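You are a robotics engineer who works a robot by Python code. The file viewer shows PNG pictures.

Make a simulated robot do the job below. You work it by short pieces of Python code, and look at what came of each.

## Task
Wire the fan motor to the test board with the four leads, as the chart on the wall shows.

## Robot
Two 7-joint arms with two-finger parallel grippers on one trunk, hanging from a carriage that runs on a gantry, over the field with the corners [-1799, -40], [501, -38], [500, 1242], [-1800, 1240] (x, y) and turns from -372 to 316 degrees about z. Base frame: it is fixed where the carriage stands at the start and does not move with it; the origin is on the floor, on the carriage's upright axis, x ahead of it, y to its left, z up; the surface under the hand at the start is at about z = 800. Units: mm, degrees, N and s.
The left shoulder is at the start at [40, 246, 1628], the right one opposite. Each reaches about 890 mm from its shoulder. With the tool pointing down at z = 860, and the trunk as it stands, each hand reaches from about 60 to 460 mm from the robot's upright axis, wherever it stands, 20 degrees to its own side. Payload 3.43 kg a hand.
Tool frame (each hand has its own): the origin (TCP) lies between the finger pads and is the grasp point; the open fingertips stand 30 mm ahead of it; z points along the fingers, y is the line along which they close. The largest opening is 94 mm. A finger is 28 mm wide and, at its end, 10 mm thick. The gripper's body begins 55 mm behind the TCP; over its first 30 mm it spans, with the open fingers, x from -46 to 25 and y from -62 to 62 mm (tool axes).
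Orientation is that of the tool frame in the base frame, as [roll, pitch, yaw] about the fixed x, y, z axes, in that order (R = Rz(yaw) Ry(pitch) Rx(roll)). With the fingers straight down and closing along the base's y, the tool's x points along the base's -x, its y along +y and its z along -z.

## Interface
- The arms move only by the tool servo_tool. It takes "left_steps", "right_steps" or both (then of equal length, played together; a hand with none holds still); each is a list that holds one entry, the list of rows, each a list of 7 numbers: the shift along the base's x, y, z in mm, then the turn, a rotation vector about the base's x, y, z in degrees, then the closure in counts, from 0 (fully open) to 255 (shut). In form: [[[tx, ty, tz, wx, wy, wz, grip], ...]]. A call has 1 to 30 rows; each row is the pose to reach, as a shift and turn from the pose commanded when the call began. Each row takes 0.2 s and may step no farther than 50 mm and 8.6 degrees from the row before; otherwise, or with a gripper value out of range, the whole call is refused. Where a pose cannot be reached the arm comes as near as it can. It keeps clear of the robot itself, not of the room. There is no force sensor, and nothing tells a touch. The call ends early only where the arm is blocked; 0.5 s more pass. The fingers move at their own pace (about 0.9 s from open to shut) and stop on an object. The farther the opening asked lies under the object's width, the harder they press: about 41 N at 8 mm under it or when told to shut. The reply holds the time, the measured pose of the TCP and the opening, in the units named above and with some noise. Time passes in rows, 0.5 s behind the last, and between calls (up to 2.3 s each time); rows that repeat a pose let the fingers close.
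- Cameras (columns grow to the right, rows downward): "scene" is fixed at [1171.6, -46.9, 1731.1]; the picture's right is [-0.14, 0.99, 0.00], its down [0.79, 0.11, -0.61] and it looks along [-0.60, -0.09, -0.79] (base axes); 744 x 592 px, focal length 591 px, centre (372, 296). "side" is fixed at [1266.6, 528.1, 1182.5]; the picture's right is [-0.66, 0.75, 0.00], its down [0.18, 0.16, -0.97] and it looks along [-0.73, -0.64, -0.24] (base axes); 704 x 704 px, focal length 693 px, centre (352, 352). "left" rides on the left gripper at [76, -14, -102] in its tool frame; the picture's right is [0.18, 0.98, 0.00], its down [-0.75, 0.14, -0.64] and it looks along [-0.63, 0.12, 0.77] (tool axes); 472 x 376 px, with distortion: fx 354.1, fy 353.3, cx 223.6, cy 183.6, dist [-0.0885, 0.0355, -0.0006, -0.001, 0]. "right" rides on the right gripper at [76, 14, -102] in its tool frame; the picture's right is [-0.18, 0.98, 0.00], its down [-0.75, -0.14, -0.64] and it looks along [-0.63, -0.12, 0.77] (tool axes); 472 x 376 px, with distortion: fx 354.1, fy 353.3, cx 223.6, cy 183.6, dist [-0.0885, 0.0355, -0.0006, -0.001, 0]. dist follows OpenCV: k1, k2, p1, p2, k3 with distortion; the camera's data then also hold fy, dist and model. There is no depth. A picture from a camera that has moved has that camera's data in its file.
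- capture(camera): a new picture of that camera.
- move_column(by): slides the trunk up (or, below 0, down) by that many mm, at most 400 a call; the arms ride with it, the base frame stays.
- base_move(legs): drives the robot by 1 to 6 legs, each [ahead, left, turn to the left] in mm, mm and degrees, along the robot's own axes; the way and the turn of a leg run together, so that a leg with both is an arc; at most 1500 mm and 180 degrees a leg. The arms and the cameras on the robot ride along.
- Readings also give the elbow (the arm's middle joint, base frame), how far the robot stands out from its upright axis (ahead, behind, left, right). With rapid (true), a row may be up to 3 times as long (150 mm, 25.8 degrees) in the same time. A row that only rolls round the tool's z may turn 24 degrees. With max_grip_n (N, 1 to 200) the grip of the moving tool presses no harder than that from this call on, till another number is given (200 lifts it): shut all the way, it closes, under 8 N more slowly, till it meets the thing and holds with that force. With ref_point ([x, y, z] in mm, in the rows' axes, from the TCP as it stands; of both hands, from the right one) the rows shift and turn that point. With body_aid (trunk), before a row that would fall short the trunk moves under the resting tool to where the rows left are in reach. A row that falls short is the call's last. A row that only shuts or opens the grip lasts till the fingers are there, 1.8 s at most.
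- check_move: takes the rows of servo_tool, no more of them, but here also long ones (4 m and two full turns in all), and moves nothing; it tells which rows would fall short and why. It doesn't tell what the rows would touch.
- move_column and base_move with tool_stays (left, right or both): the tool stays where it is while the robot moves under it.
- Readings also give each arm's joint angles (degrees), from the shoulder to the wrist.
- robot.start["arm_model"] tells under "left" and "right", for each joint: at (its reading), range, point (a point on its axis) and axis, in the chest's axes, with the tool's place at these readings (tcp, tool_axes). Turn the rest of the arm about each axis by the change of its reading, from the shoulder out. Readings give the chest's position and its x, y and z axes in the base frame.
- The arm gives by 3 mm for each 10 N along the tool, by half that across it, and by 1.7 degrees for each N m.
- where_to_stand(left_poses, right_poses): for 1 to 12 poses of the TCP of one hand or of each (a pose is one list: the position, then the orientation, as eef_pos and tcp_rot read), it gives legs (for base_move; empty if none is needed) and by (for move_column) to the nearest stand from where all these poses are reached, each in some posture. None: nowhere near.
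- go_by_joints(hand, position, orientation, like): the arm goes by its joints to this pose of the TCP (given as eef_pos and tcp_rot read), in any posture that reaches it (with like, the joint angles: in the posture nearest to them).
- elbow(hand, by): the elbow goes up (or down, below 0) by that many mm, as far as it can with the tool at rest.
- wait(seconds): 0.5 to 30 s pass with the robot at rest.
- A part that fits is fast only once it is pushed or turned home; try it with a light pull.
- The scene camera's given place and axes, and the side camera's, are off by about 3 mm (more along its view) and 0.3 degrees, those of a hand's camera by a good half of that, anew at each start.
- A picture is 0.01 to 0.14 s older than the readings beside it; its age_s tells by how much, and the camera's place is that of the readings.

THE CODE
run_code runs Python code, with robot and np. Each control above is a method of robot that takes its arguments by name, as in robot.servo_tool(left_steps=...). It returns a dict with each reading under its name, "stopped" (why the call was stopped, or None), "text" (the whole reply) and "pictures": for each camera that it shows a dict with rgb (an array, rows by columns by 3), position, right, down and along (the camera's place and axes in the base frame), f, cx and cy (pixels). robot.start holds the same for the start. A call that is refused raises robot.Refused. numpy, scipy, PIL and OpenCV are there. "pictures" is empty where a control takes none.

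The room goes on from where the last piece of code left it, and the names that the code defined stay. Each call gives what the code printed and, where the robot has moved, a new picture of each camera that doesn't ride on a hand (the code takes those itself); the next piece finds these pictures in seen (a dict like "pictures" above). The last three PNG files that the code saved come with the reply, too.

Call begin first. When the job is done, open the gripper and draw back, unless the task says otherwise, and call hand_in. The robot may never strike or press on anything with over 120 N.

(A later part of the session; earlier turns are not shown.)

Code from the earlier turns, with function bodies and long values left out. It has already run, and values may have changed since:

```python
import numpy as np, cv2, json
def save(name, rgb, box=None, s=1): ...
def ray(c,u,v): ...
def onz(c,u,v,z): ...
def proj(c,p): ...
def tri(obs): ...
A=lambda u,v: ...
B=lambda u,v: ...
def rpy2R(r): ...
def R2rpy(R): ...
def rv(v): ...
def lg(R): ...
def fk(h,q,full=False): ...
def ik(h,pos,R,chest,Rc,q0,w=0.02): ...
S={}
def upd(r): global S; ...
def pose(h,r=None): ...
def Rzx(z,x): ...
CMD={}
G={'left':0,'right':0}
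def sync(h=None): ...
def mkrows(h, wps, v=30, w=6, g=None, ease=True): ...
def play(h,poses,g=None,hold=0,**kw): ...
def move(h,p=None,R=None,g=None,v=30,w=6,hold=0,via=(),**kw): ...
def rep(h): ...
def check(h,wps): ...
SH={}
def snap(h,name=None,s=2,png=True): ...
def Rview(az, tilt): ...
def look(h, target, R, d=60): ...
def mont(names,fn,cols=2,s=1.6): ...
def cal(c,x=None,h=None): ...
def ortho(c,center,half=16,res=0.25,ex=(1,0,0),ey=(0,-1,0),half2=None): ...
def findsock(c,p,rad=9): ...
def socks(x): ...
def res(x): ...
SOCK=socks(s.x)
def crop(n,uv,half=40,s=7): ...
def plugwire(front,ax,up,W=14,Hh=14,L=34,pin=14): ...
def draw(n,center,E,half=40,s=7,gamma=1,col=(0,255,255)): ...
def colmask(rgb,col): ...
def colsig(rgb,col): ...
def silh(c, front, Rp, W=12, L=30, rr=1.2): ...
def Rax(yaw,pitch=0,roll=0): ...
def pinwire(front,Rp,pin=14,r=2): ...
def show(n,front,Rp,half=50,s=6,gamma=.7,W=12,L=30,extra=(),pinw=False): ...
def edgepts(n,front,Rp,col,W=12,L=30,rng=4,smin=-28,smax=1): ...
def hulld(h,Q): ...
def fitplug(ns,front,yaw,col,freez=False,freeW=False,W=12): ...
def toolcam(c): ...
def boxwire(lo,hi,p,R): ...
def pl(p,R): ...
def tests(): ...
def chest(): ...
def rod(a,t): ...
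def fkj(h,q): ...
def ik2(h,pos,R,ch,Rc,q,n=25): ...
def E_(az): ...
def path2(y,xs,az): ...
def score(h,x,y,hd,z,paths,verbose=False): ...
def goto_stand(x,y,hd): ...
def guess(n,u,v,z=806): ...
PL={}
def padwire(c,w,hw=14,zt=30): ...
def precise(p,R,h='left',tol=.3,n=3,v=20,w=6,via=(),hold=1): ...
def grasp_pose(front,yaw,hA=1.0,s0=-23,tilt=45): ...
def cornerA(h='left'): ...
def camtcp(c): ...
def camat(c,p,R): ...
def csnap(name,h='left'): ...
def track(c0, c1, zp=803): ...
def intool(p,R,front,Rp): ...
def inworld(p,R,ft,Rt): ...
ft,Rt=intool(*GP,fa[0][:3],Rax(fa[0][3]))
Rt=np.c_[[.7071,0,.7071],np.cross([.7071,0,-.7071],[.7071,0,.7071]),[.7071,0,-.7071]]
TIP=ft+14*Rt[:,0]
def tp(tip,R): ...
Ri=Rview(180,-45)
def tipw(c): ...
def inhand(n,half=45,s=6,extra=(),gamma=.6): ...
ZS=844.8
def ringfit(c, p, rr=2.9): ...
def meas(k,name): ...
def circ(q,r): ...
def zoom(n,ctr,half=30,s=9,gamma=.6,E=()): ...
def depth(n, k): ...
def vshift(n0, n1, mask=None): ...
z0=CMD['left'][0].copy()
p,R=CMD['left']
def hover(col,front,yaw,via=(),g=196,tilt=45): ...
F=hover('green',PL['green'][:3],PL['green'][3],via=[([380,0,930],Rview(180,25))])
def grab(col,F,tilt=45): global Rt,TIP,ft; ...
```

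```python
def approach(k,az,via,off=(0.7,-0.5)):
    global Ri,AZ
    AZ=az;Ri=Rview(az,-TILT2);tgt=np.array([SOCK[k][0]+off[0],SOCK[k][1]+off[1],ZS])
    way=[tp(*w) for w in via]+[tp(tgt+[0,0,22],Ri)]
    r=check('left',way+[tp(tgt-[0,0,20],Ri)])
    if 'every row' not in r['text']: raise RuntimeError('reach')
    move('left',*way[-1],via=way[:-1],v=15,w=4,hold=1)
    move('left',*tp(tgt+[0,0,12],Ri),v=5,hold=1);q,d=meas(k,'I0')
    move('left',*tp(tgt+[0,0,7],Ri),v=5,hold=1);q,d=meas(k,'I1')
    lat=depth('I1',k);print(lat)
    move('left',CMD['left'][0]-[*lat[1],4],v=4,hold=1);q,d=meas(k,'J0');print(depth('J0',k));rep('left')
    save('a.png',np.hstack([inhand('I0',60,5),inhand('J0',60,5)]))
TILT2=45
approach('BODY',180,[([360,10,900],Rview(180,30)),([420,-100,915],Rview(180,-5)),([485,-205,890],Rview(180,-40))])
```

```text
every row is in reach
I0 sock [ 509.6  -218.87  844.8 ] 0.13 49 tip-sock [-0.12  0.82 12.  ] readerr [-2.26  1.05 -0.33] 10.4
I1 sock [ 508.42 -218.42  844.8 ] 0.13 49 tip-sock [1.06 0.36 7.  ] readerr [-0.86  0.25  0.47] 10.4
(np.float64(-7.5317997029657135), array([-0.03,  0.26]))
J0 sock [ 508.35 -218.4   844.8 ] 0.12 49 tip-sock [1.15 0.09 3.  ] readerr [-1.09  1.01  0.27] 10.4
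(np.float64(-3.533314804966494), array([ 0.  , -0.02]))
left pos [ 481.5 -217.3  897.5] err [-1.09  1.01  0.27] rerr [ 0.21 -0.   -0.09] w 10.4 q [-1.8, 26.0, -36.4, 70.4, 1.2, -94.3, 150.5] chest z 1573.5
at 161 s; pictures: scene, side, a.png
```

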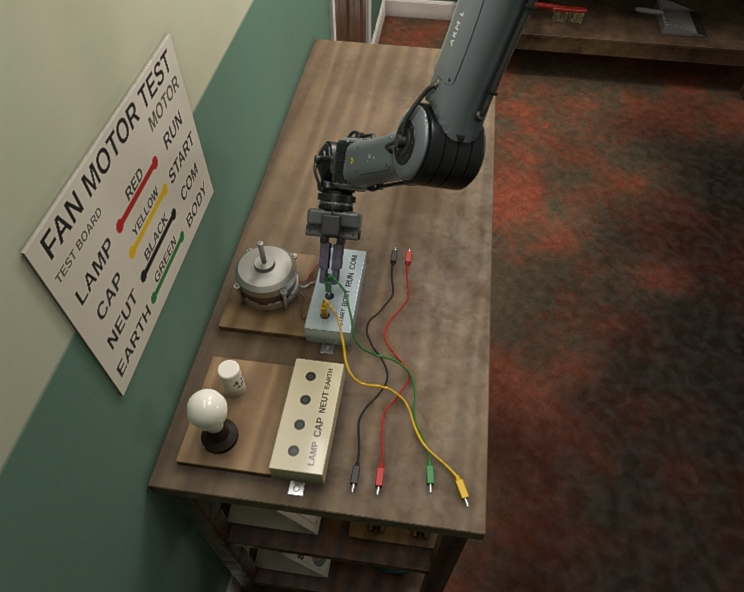

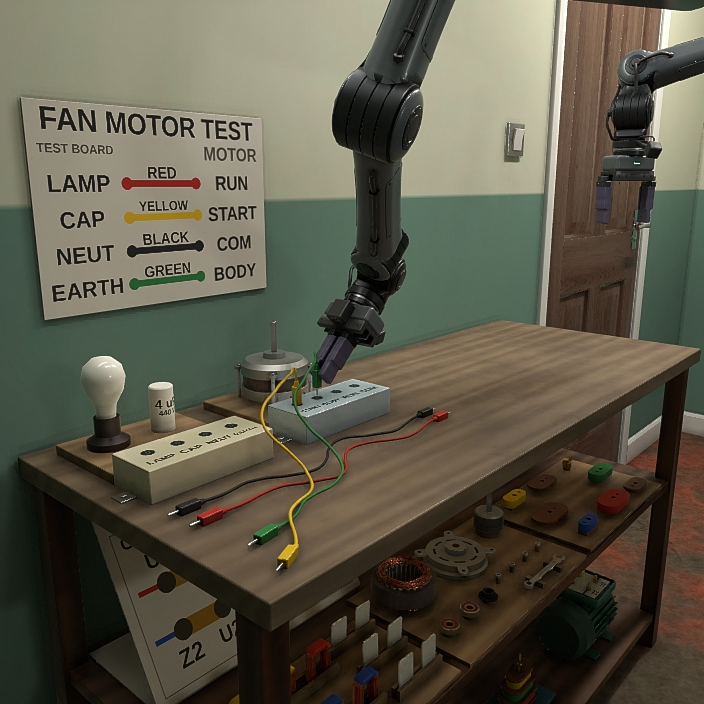

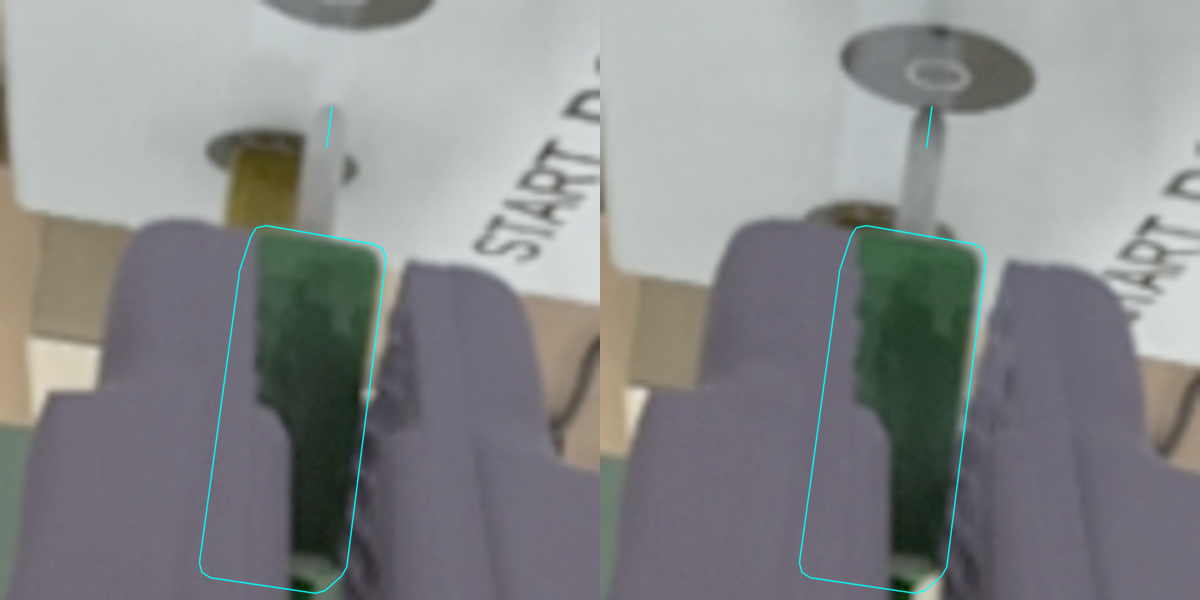

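```python
def enter(k):
    prev='J0'
    for i,dz in enumerate([3,3,2.5]):
        move('left',CMD['left'][0]-[0,0,dz],v=1.5,hold=1);n='J%d'%(i+1);q,d=meas(k,n);dp=depth(n,k);print('   cmd depth',-d[2],'seen',dp)
        if -d[2]-dp[0]>3.6: print('NOT ENTERING');break
    save('a.png',np.hstack([inhand(n,45,6) for n in('J1','J2','J3')]))
    return dp[0]
D=enter('BODY')
```

```text
J1 sock [ 507.87 -218.33  844.8 ] 0.12 49 tip-sock [1.63 0.02 0.  ] readerr [-0.99 -0.69  1.17] 10.4
   cmd depth -0.0 seen (np.float64(-0.7194233811643471), array([ 0.01, -0.15]))
J2 sock [ 508.78 -218.48  844.8 ] 0.17 49 tip-sock [ 0.72  0.17 -3.  ] readerr [-0.09  0.91 -0.23] 10.4
   cmd depth 3.0 seen (np.float64(2.69010347674498), array([-0.01,  0.1 ]))
J3 sock [ 506.32 -218.75  844.8 ] 0.09 49 tip-sock [ 3.18  0.44 -5.5 ] readerr [ 0.11 -0.39 -0.63] 10.4
   cmd depth 5.5 seen (np.float64(4.1771958883746265), array([-0.01,  0.13]))
at 163 s; pictures: scene, side, a.png
```

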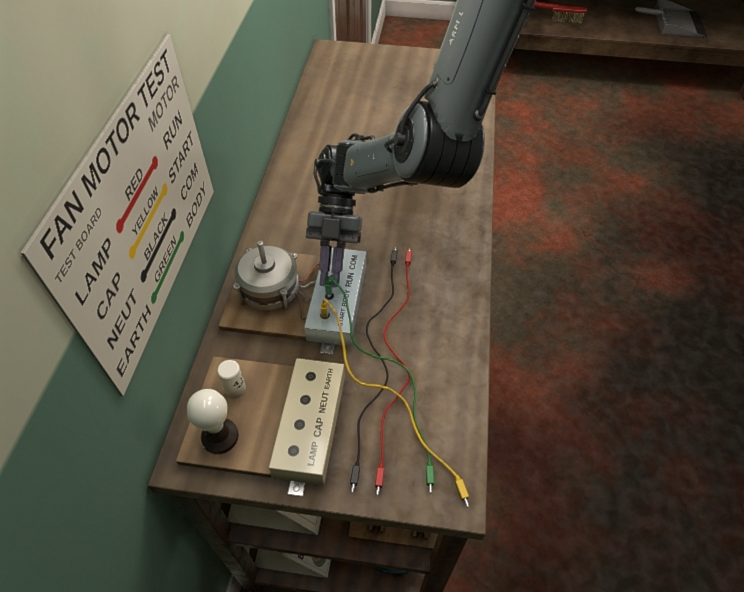

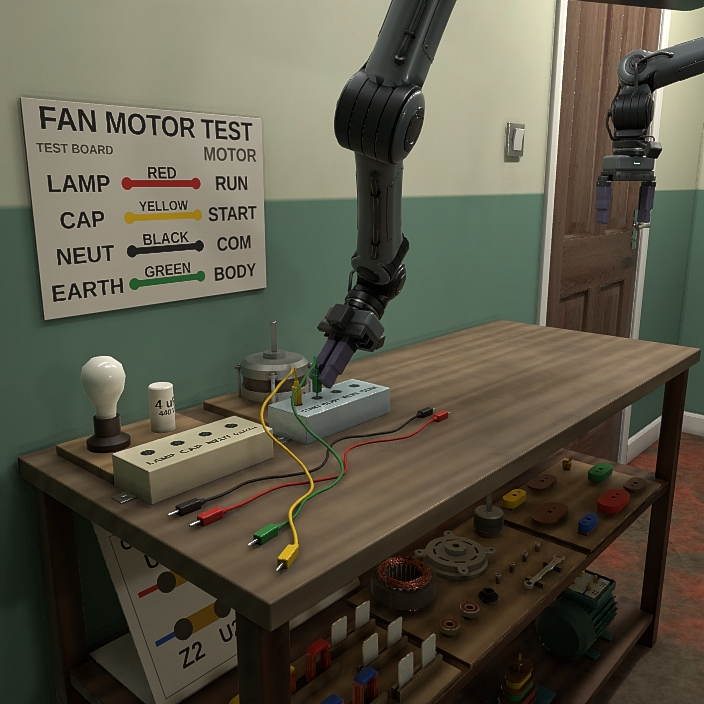

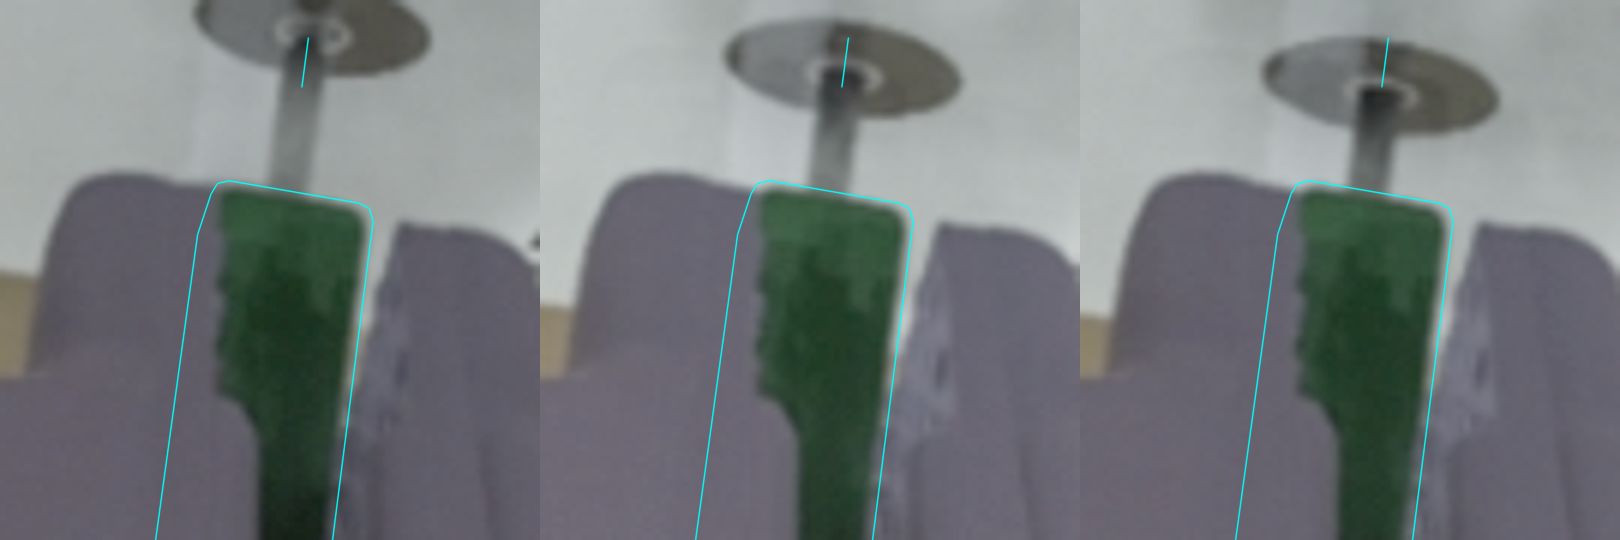

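```python
def home(k,D,steps=(4,3,3,2,2)):
    prev='J3'
    for i,dz in enumerate(steps):
        move('left',CMD['left'][0]-[0,0,dz],v=1.5,hold=1);n='J%d'%(i+4);csnap(n);vs=vshift(prev,n);prev=n
        if vs: D+=vs[0]
        cd=ZS-tipw(SH[n])[2];print('cmd',round(cd,1),'seen',round(D,2),vs,pose('left')[0]-CMD['left'][0],S['left_grip_width'])
        if cd-D>6.5: break
    SH['HOME']=SH[prev]
    save('a.png',np.hstack([inhand(n,60,4) for n in('J4','J6','HOME') if n in SH]))
    return D
def pull():
    z0=CMD['left'][0].copy()
    move('left',z0+[0,0,7],v=2,hold=1);csnap('K');print('pull',vshift('HOME','K'),pose('left')[0]-CMD['left'][0])
    move('left',z0,v=1.5,hold=1);csnap('K');print('again',vshift('HOME','K'),pose('left')[0]-CMD['left'][0])
D=home('BODY',D)
if D>13.3: pull()
```

```text
cmd 9.5 seen 7.44 (np.float64(3.26), 23) [-0.19  0.71  1.37] 10.4
cmd 12.5 seen 9.1 (np.float64(1.66), 19) [0.41 0.71 3.17] 10.4
cmd 15.5 seen 12.2 (np.float64(3.1), 23) [-0.09 -0.69  2.97] 10.4
cmd 17.5 seen 13.91 (np.float64(1.71), 23) [-0.29  0.81  3.77] 10.4
cmd 19.5 seen 14.1 (np.float64(0.19), 22) [-0.39  0.81  5.67] 10.4
pull (np.float64(-1.08), 26) [-0.59  0.11 -1.33]
again (np.float64(0.11), 26) [-0.89 -0.39  4.57]
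at 169 s; pictures: scene, side, a.png
```

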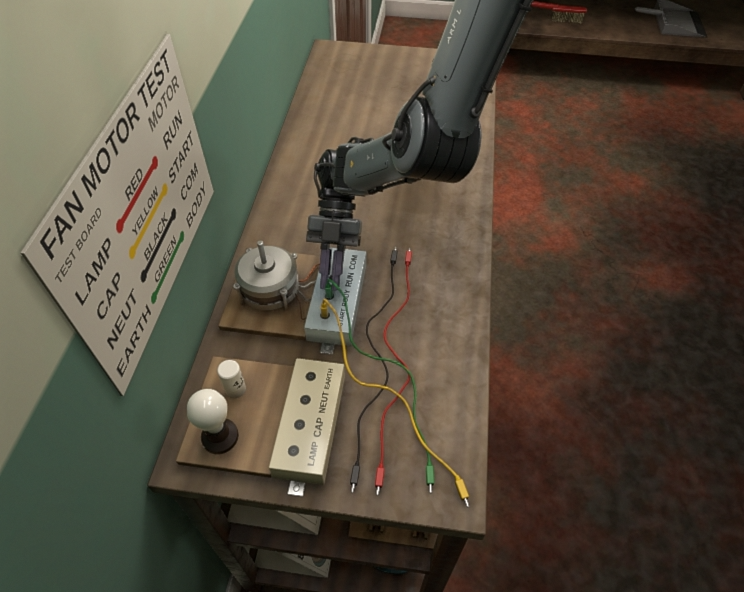

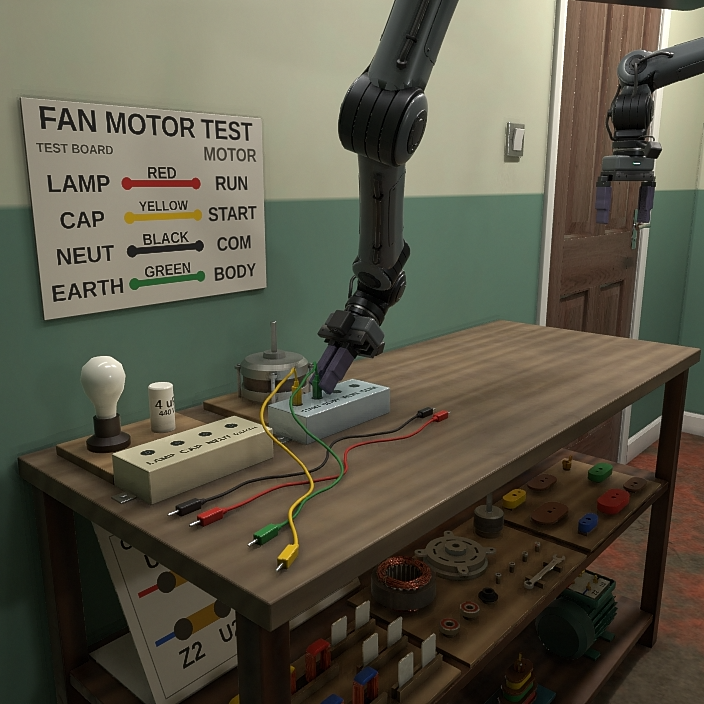

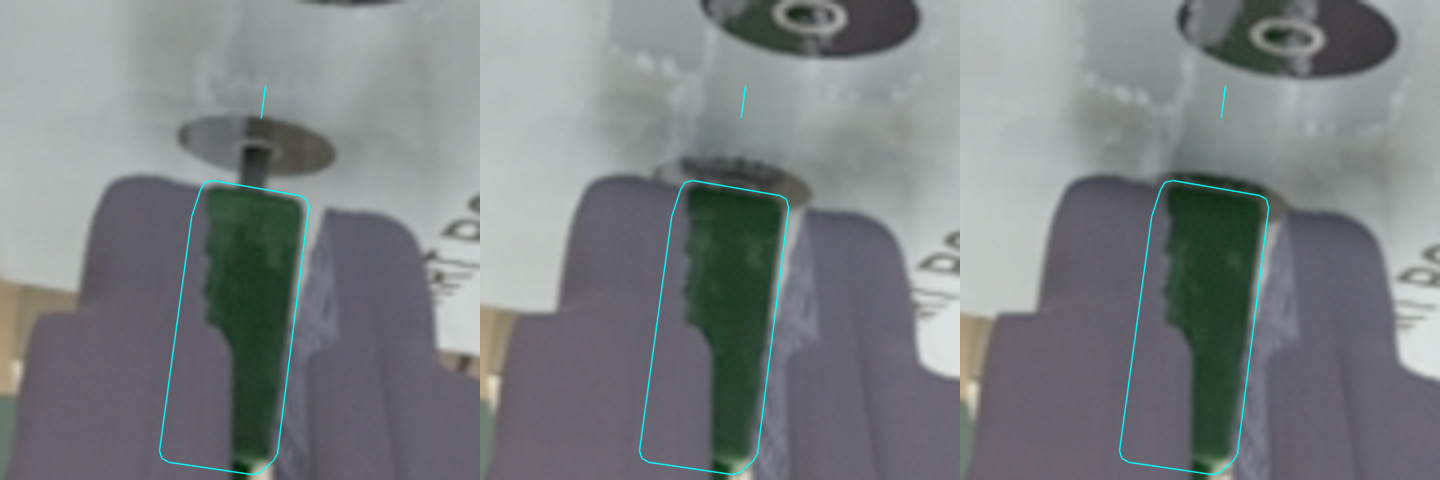

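```python
def release(k,back=45):
    move('left',CMD['left'][0]+[0,0,4],v=2,hold=1)
    move('left',g=190,hold=5)
    p,R=CMD['left'];move('left',p-R[:,2]*20,v=6,hold=1);csnap('K1')
    move('left',p-R[:,2]*back,v=10,hold=1);csnap('K2')
    save('b.png',np.hstack([show(n,SOCK[k],Rax(AZ,90),60,5,.6,W=11.3) for n in('K1','K2')]))
release('BODY')
move('left',[420,-150,950],Rview(180,-15),v=20,w=5)
F=hover('red',PL['red'][:3],PL['red'][3],via=[([390,-90,920],Rview(180,25))],g=202)
```

```text
hover (array([343.3 , -81.06, 806.5 , 179.09,  12.  ]), np.float64(0.7558621672450319), 80)
hover2 (array([342.59, -81.64, 806.5 , 179.51,  12.  ]), np.float64(0.660847583650304), 85)
left pos [378.7 -81.2 847.2] err [ 0.89  0.41 -0.71] rerr [-0.21  0.    0.02] w 19.6 q [-20.7, 0.0, 33.5, 59.4, -64.7, -23.4, 124.9] chest z 1572.1
at 180 s; pictures: scene, side, b.png, a.png
```

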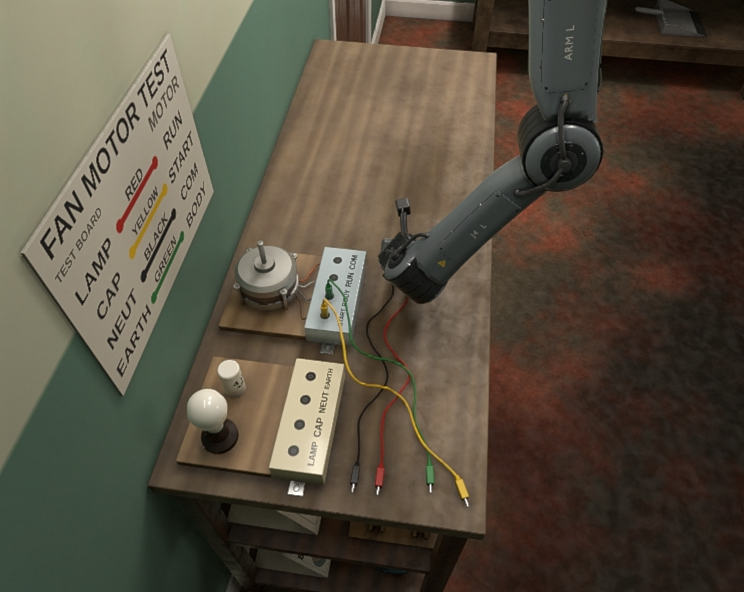

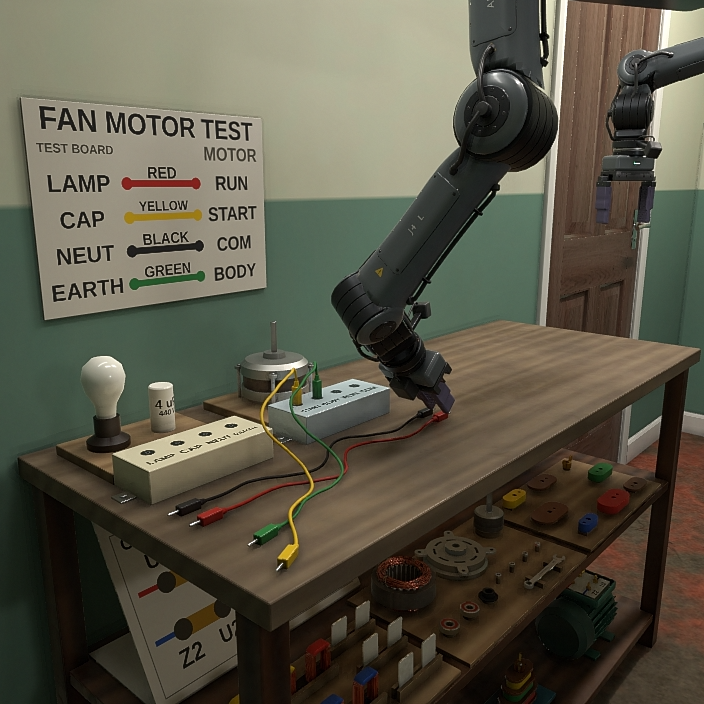

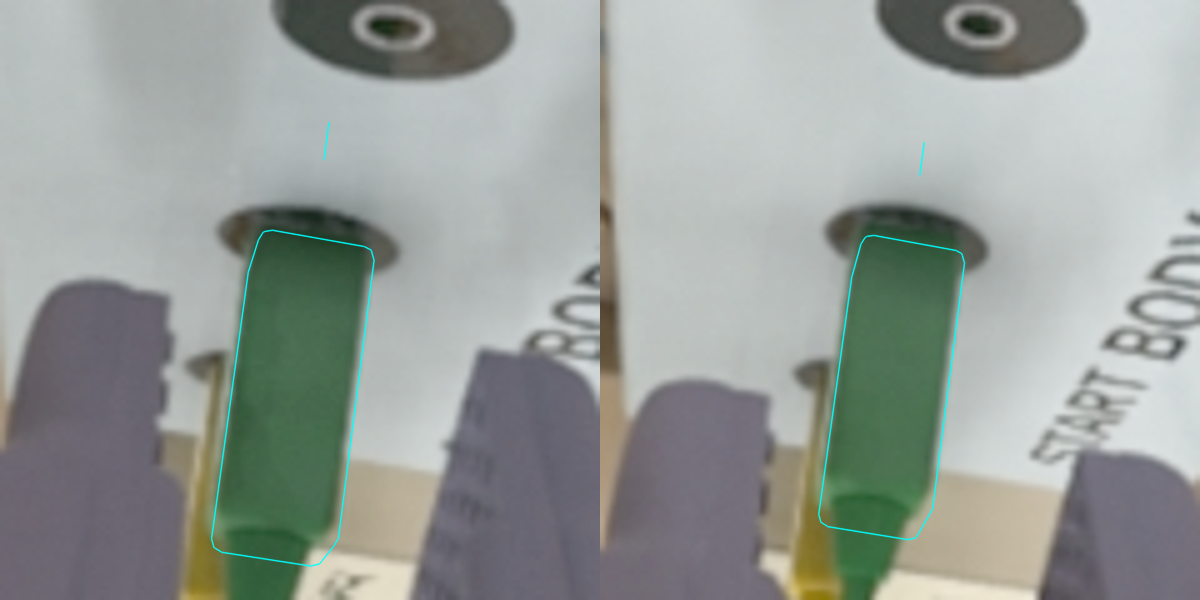

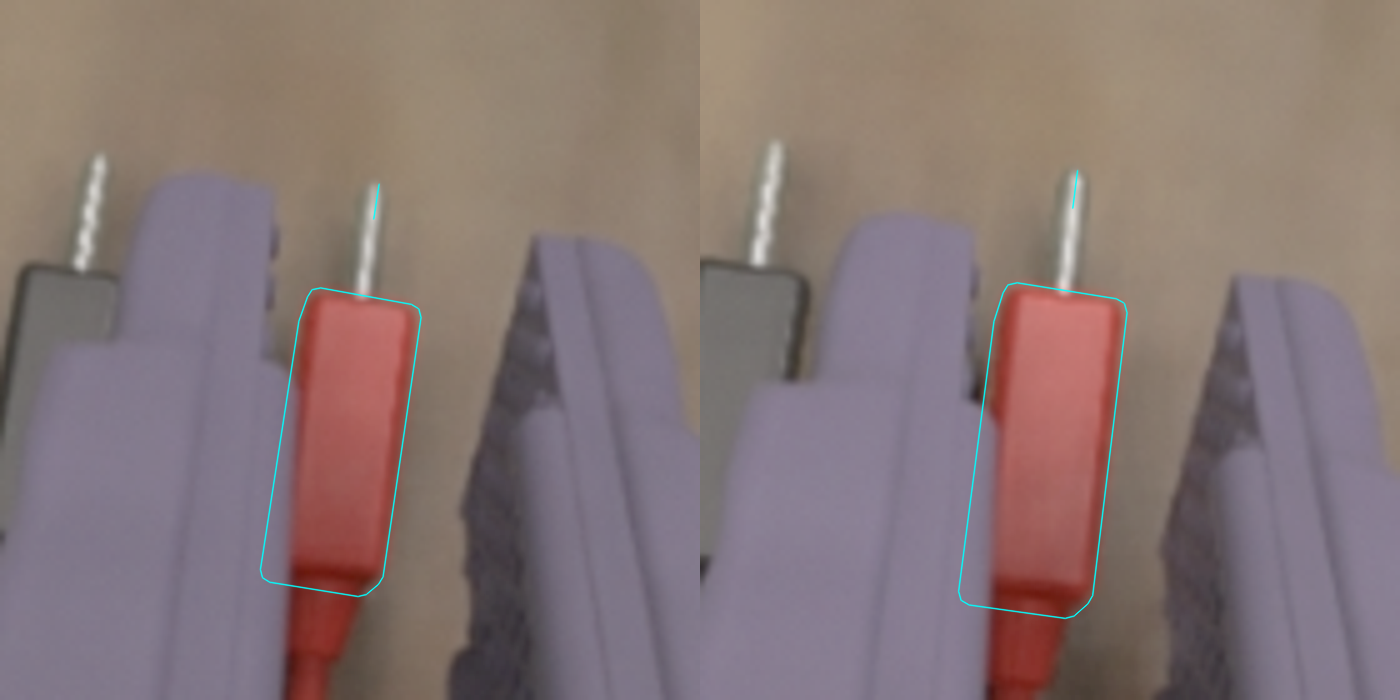

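```python
grab('red',F)
import shutil;shutil.copy('a.png','c.png')
assert 9.5<S['left_grip_width']<11.5
approach('RUN',180,[([365,-90,885],Rview(180,30)),([405,-150,900],Rview(180,-5)),([445,-210,885],Rview(180,-40))])
```

```text
G0 (array([341.85, -80.84, 806.  , 180.57,  11.3 ]), np.float64(0.15724690245761103), 128)
ft [ 6.04  0.   44.1 ] B above face 4.346629479537204
left pos [378.5 -80.1 857.9] err [ 1.2   1.84 -0.01] rerr [-0.14  0.   -0.27] w 10.6 q [-22.0, -1.0, 33.9, 63.2, -65.9, -24.6, 127.1] chest z 1572.1
every row is in reach
I0 sock [ 465.47 -218.41  844.8 ] 0.19 49 tip-sock [-1.   0.3 12. ] readerr [ 0.04 -0.29 -0.06] 10.6
I1 sock [ 463.93 -218.34  844.8 ] 0.12 49 tip-sock [0.54 0.24 7.  ] readerr [-0.46 -0.19  0.64] 10.6
(np.float64(-7.2746320587432365), array([-0.02,  0.18]))
J0 sock [ 463.82 -217.39  844.8 ] 0.12 49 tip-sock [ 0.67 -0.9   3.  ] readerr [ 0.32 -1.01 -0.66] 10.6
(np.float64(-3.264637230233916), array([ 0.1 , -0.96]))
left pos [ 437.9 -219.3  896.6] err [ 0.32 -1.01 -0.66] rerr [ 0.07  0.2  -0.13] w 10.6 q [2.5, 22.1, -38.0, 67.2, -5.2, -96.4, 157.1] chest z 1572.1
at 192 s; pictures: scene, side, c.png, a.png
```

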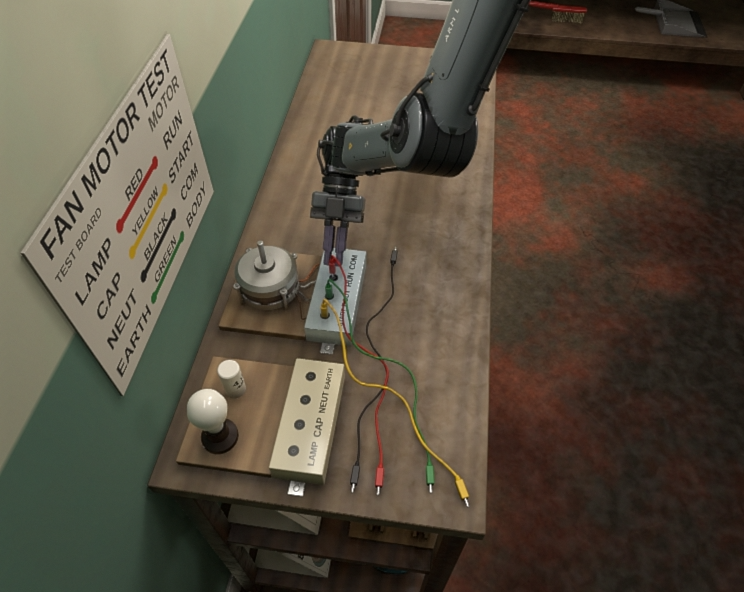

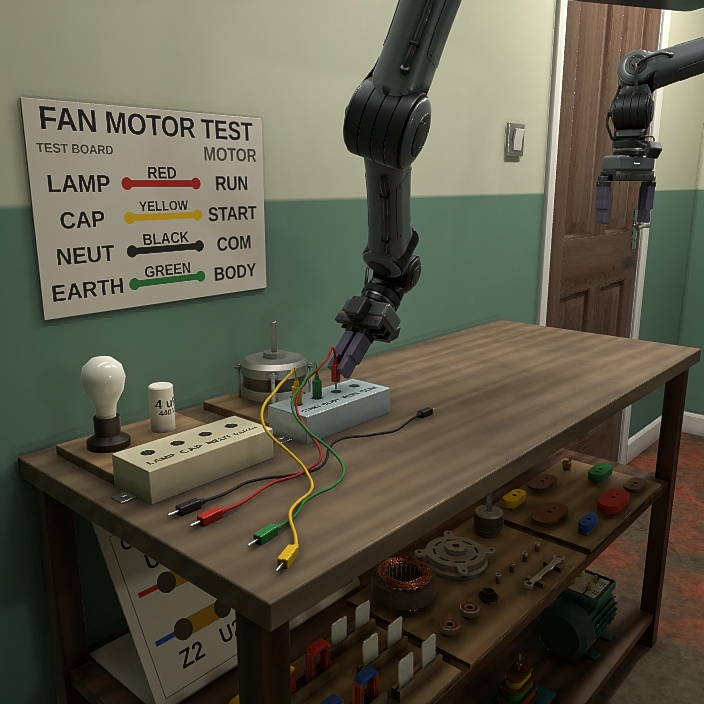

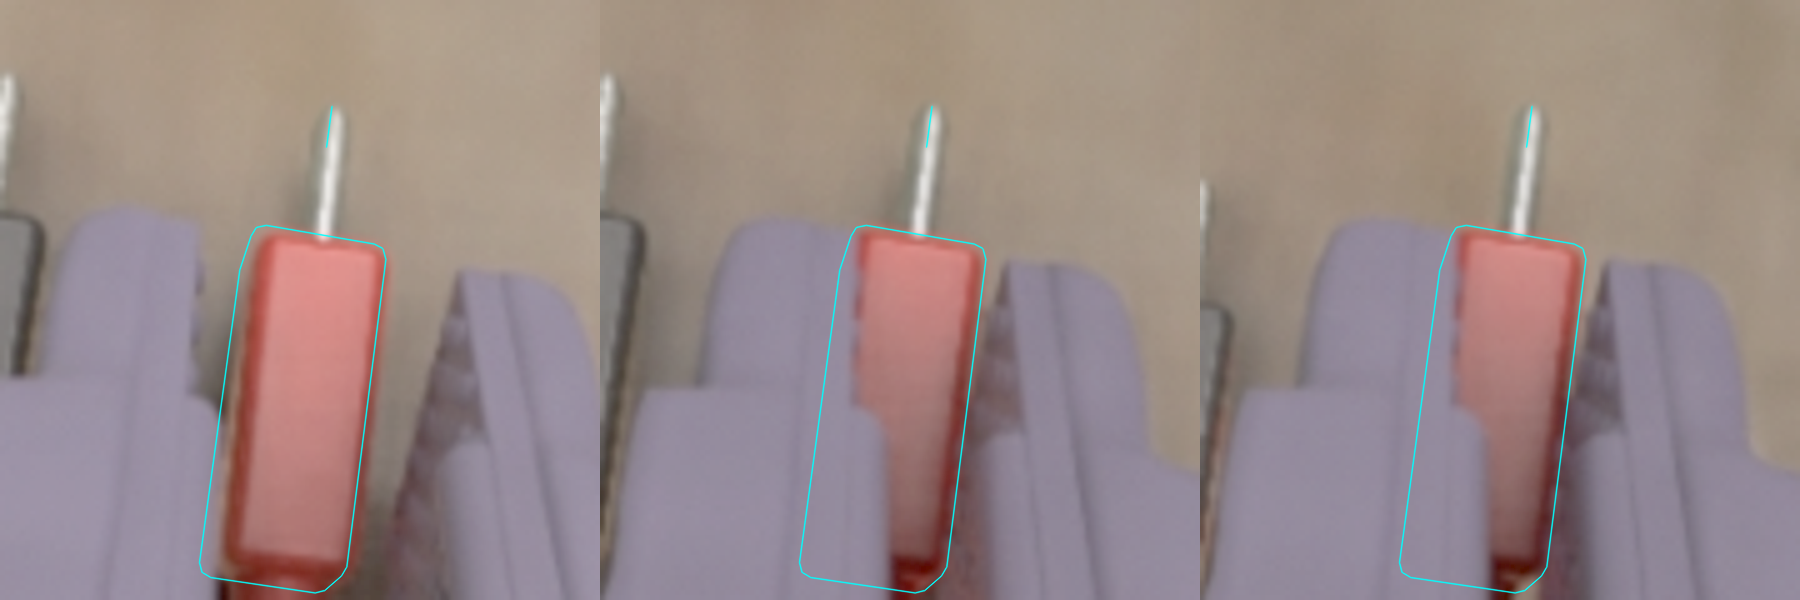

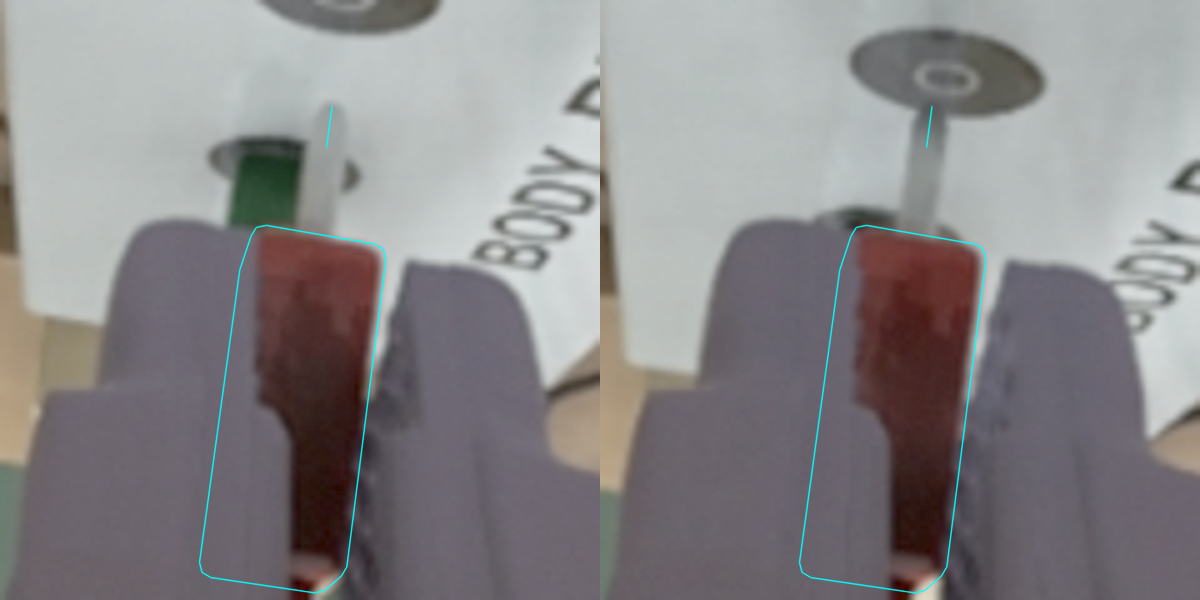

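```python
def finish(k):
    lat=depth('J0',k)[1]
    if np.linalg.norm(lat)>.45:
        move('left',CMD['left'][0]-[*(lat*.55),0],hold=1);meas(k,'J0');print(depth('J0',k))
    D=enter(k);shutil.copy('a.png','c.png')
    if D>3:
        D=home(k,D)
        if D>13.3: pull()
    return D
D=finish('RUN')
```

```text
J0 sock [ 464.12 -217.98  844.8 ] 0.17 49 tip-sock [0.32 0.22 3.  ] readerr [-0.52  0.86 -0.06] 10.6
(np.float64(-3.155966609867164), array([-0.02,  0.19]))
J1 sock [ 462.1  -218.28  844.8 ] 0.08 49 tip-sock [2.34 0.52 0.  ] readerr [1.18 0.96 0.84] 10.6
   cmd depth -0.0 seen (np.float64(-1.060821592696925), array([-0.03,  0.29]))
J2 sock [ 462.61 -218.01  844.8 ] 0.08 49 tip-sock [ 1.83  0.25 -3.  ] readerr [-0.62 -0.74  1.14] 10.6
   cmd depth 3.0 seen (np.float64(2.216048106728067), array([-0.01,  0.07]))
J3 sock [ 460.07 -218.28  844.8 ] 0.07 49 tip-sock [ 4.36  0.52 -5.5 ] readerr [0.78 0.16 1.64] 10.6
   cmd depth 5.5 seen (np.float64(3.672878597980116), array([-0.01,  0.09]))
cmd 9.5 seen 7.42 (np.float64(3.75), 22) [0.28 1.36 1.34] 10.6
cmd 12.5 seen 9.73 (np.float64(2.31), 19) [0.28 0.76 3.74] 10.6
cmd 15.5 seen 12.19 (np.float64(2.46), 23) [0.88 0.36 1.94] 10.6
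cmd 17.5 seen 13.89 (np.float64(1.7), 22) [-0.02  2.26  3.74] 10.6
cmd 19.5 seen 14.12 (np.float64(0.23), 19) [-0.22  2.16  5.64] 10.6
pull (np.float64(-0.85), 19) [ 0.48  2.66 -0.86]
again (np.float64(0.0), 19) [-0.22  2.26  5.64]
at 201 s; pictures: scene, side, c.png, a.png
```

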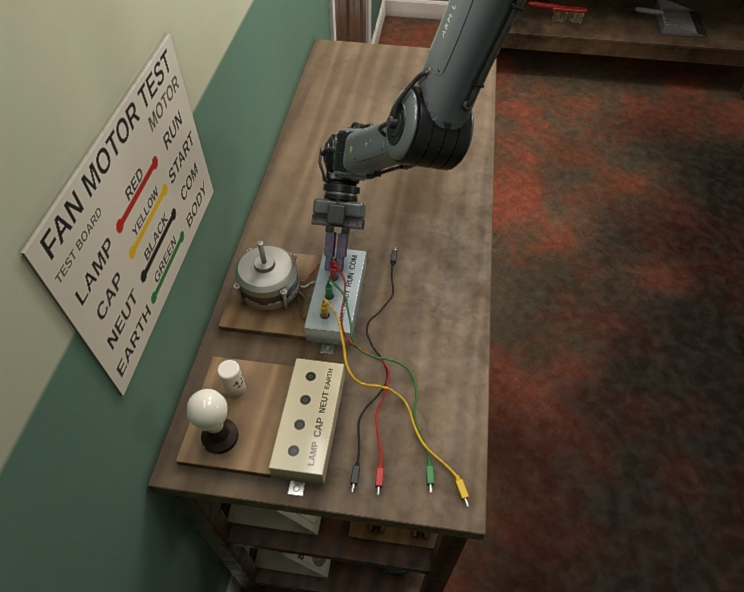

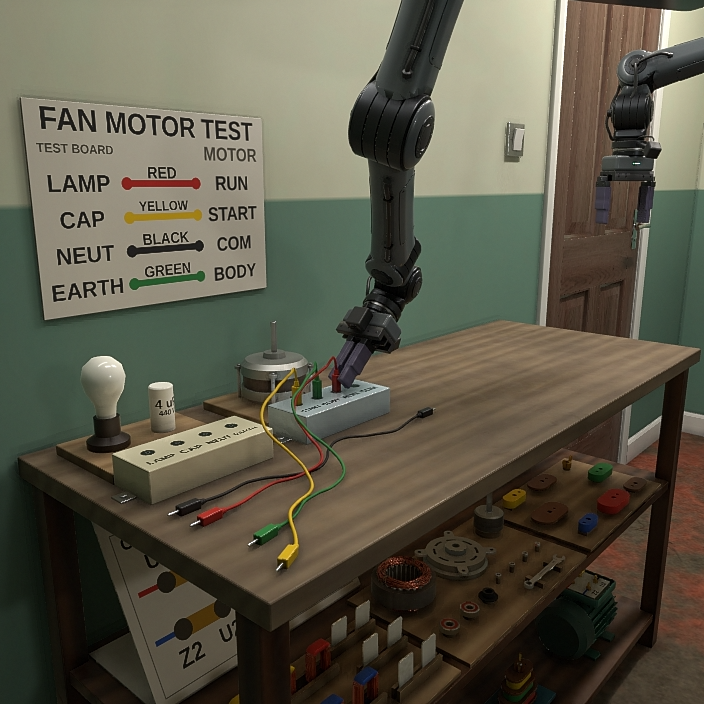

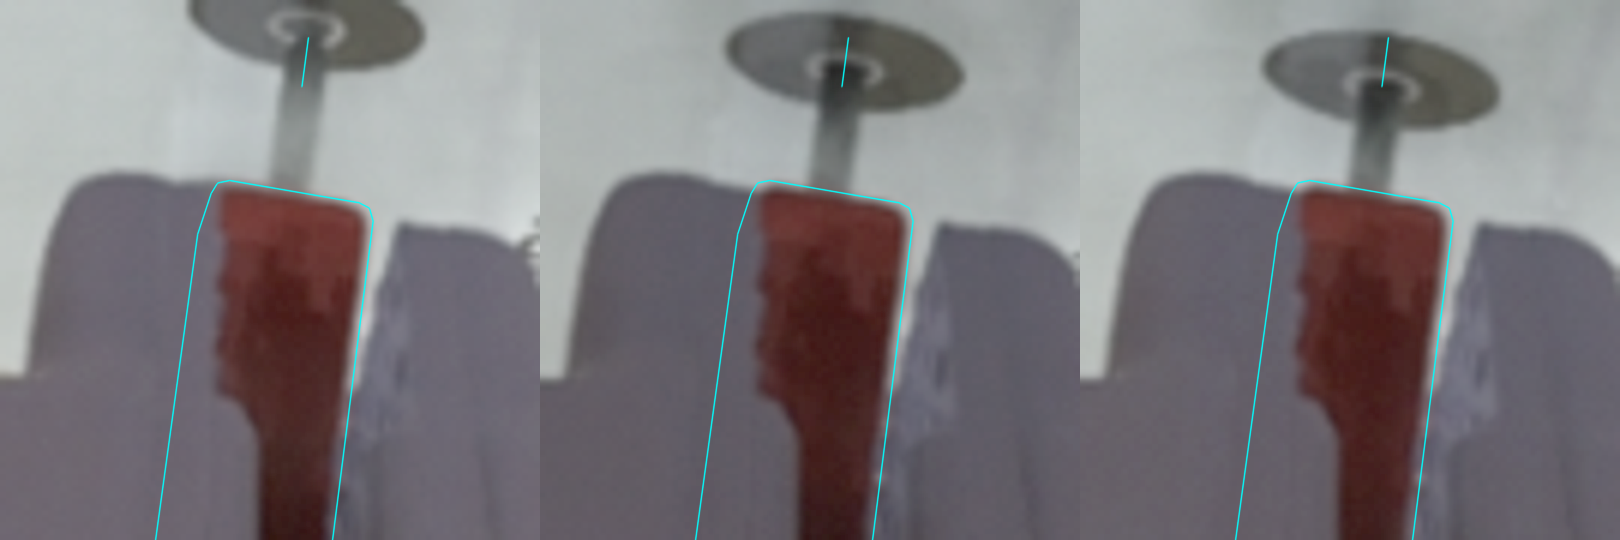

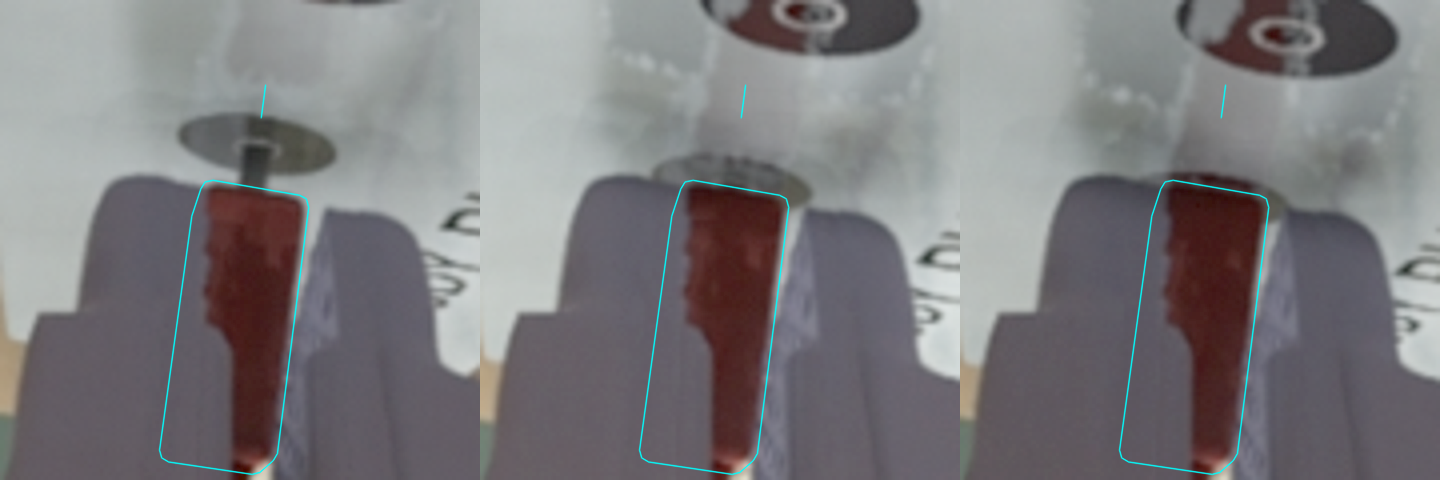

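```python
release('RUN')
move('left',[385,-160,945],Rview(180,-15),v=20,w=5)
F=hover('black',PL['black'][:3],PL['black'][3],via=[([380,-112,920],Rview(180,25))],g=196)
```

```text
hover (array([ 344.11, -112.77,  806.5 ,  178.6 ,   12.  ]), np.float64(0.6700685162600861), 69)
hover2 (array([ 344.77, -112.13,  806.5 ,  177.94,   12.  ]), np.float64(1.000369676585713), 86)
left pos [ 380.3 -112.8  848.6] err [1.69 0.81 0.69] rerr [-0.29 -0.09 -0.02] w 21.7 q [-15.9, 0.8, 37.4, 55.8, -66.7, -27.6, 123.6] chest z 1573.8
at 212 s; pictures: scene, side, b.png, a.png
```

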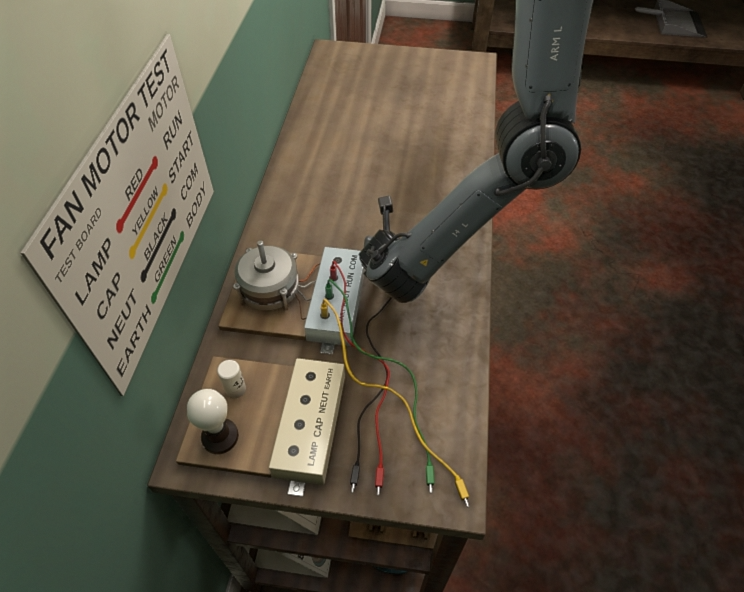

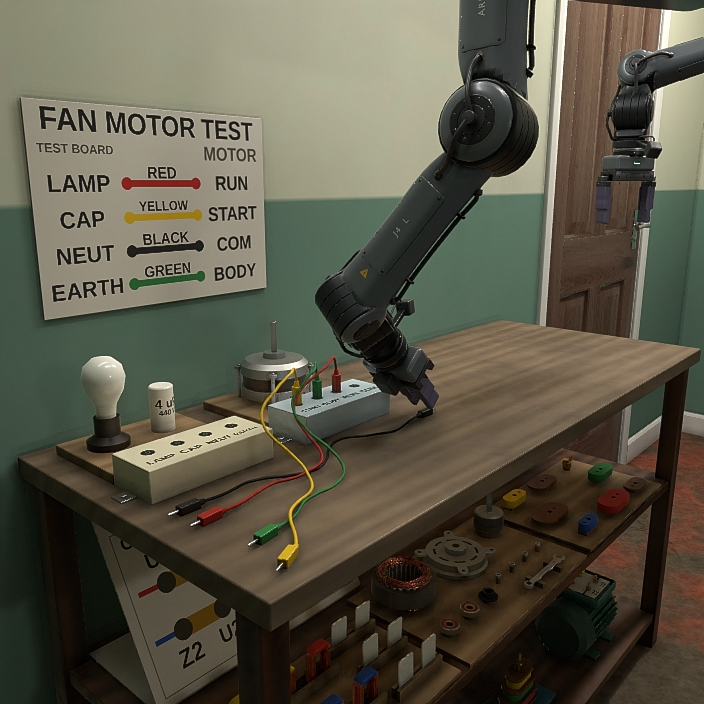

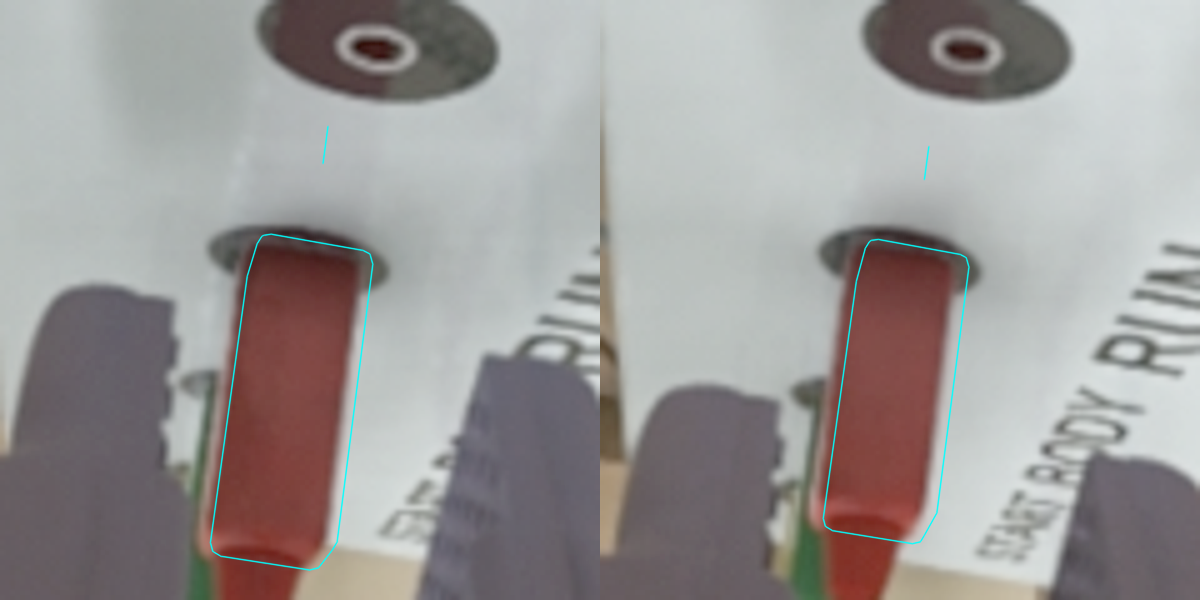

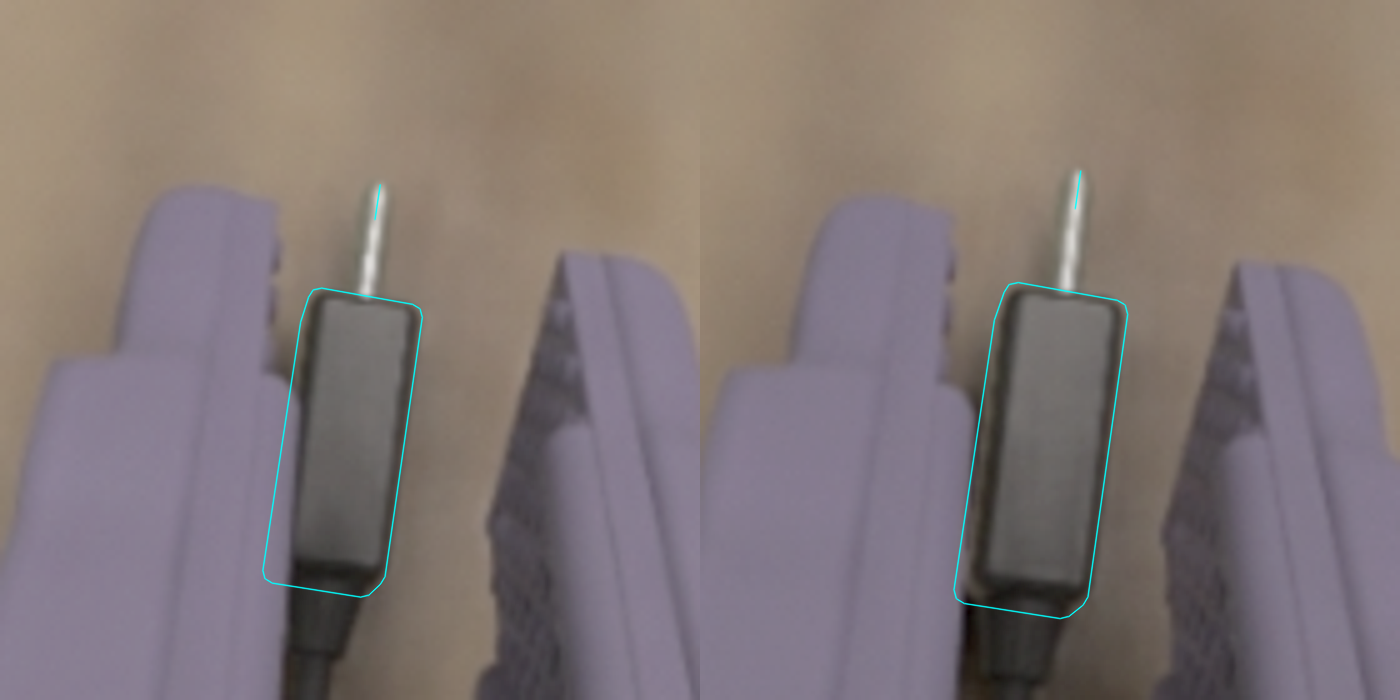

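```python
F[3]=179.0
grab('black',F);shutil.copy('a.png','c.png')
assert 9.5<S['left_grip_width']<11.5
approach('COM',180,[([355,-115,880],Rview(180,30)),([385,-140,890],Rview(180,-5)),([405,-200,880],Rview(180,-40))])
```

```text
G0 (array([ 344.38, -111.88,  806.  ,  180.26,   11.23]), np.float64(0.6802633638513035), 123)
ft [ 5.79  0.   43.85] B above face 3.994427178020316
left pos [ 381.2 -111.6  856.9] err [ 1.72  1.13 -1.01] rerr [-0.   0.  -0.1] w 10.9 q [-17.0, 0.0, 37.9, 59.0, -68.1, -28.5, 125.8] chest z 1573.8
every row is in reach
I0 sock [ 417.93 -218.68  844.8 ] 0.17 49 tip-sock [ 1.54  0.52 12.  ] readerr [ 0.54  1.66 -0.61] 10.9
I1 sock [ 418.02 -218.76  844.8 ] 0.18 49 tip-sock [1.46 0.6  7.  ] readerr [0.04 1.26 0.09] 10.9
(np.float64(-7.735790459188365), array([-0.04,  0.46]))
J0 sock [ 419.21 -218.19  844.8 ] 0.25 49 tip-sock [ 0.31 -0.43  3.  ] readerr [ 0.99  0.92 -1.41] 10.9
(np.float64(-3.120927818618952), array([ 0.05, -0.45]))
left pos [ 393.6 -217.7  895.5] err [ 0.99  0.92 -1.41] rerr [-0.14  0.2   0.06] w 10.9 q [6.9, 17.5, -42.4, 62.5, 1.8, -97.8, 153.3] chest z 1573.8
at 224 s; pictures: scene, side, c.png, a.png
```

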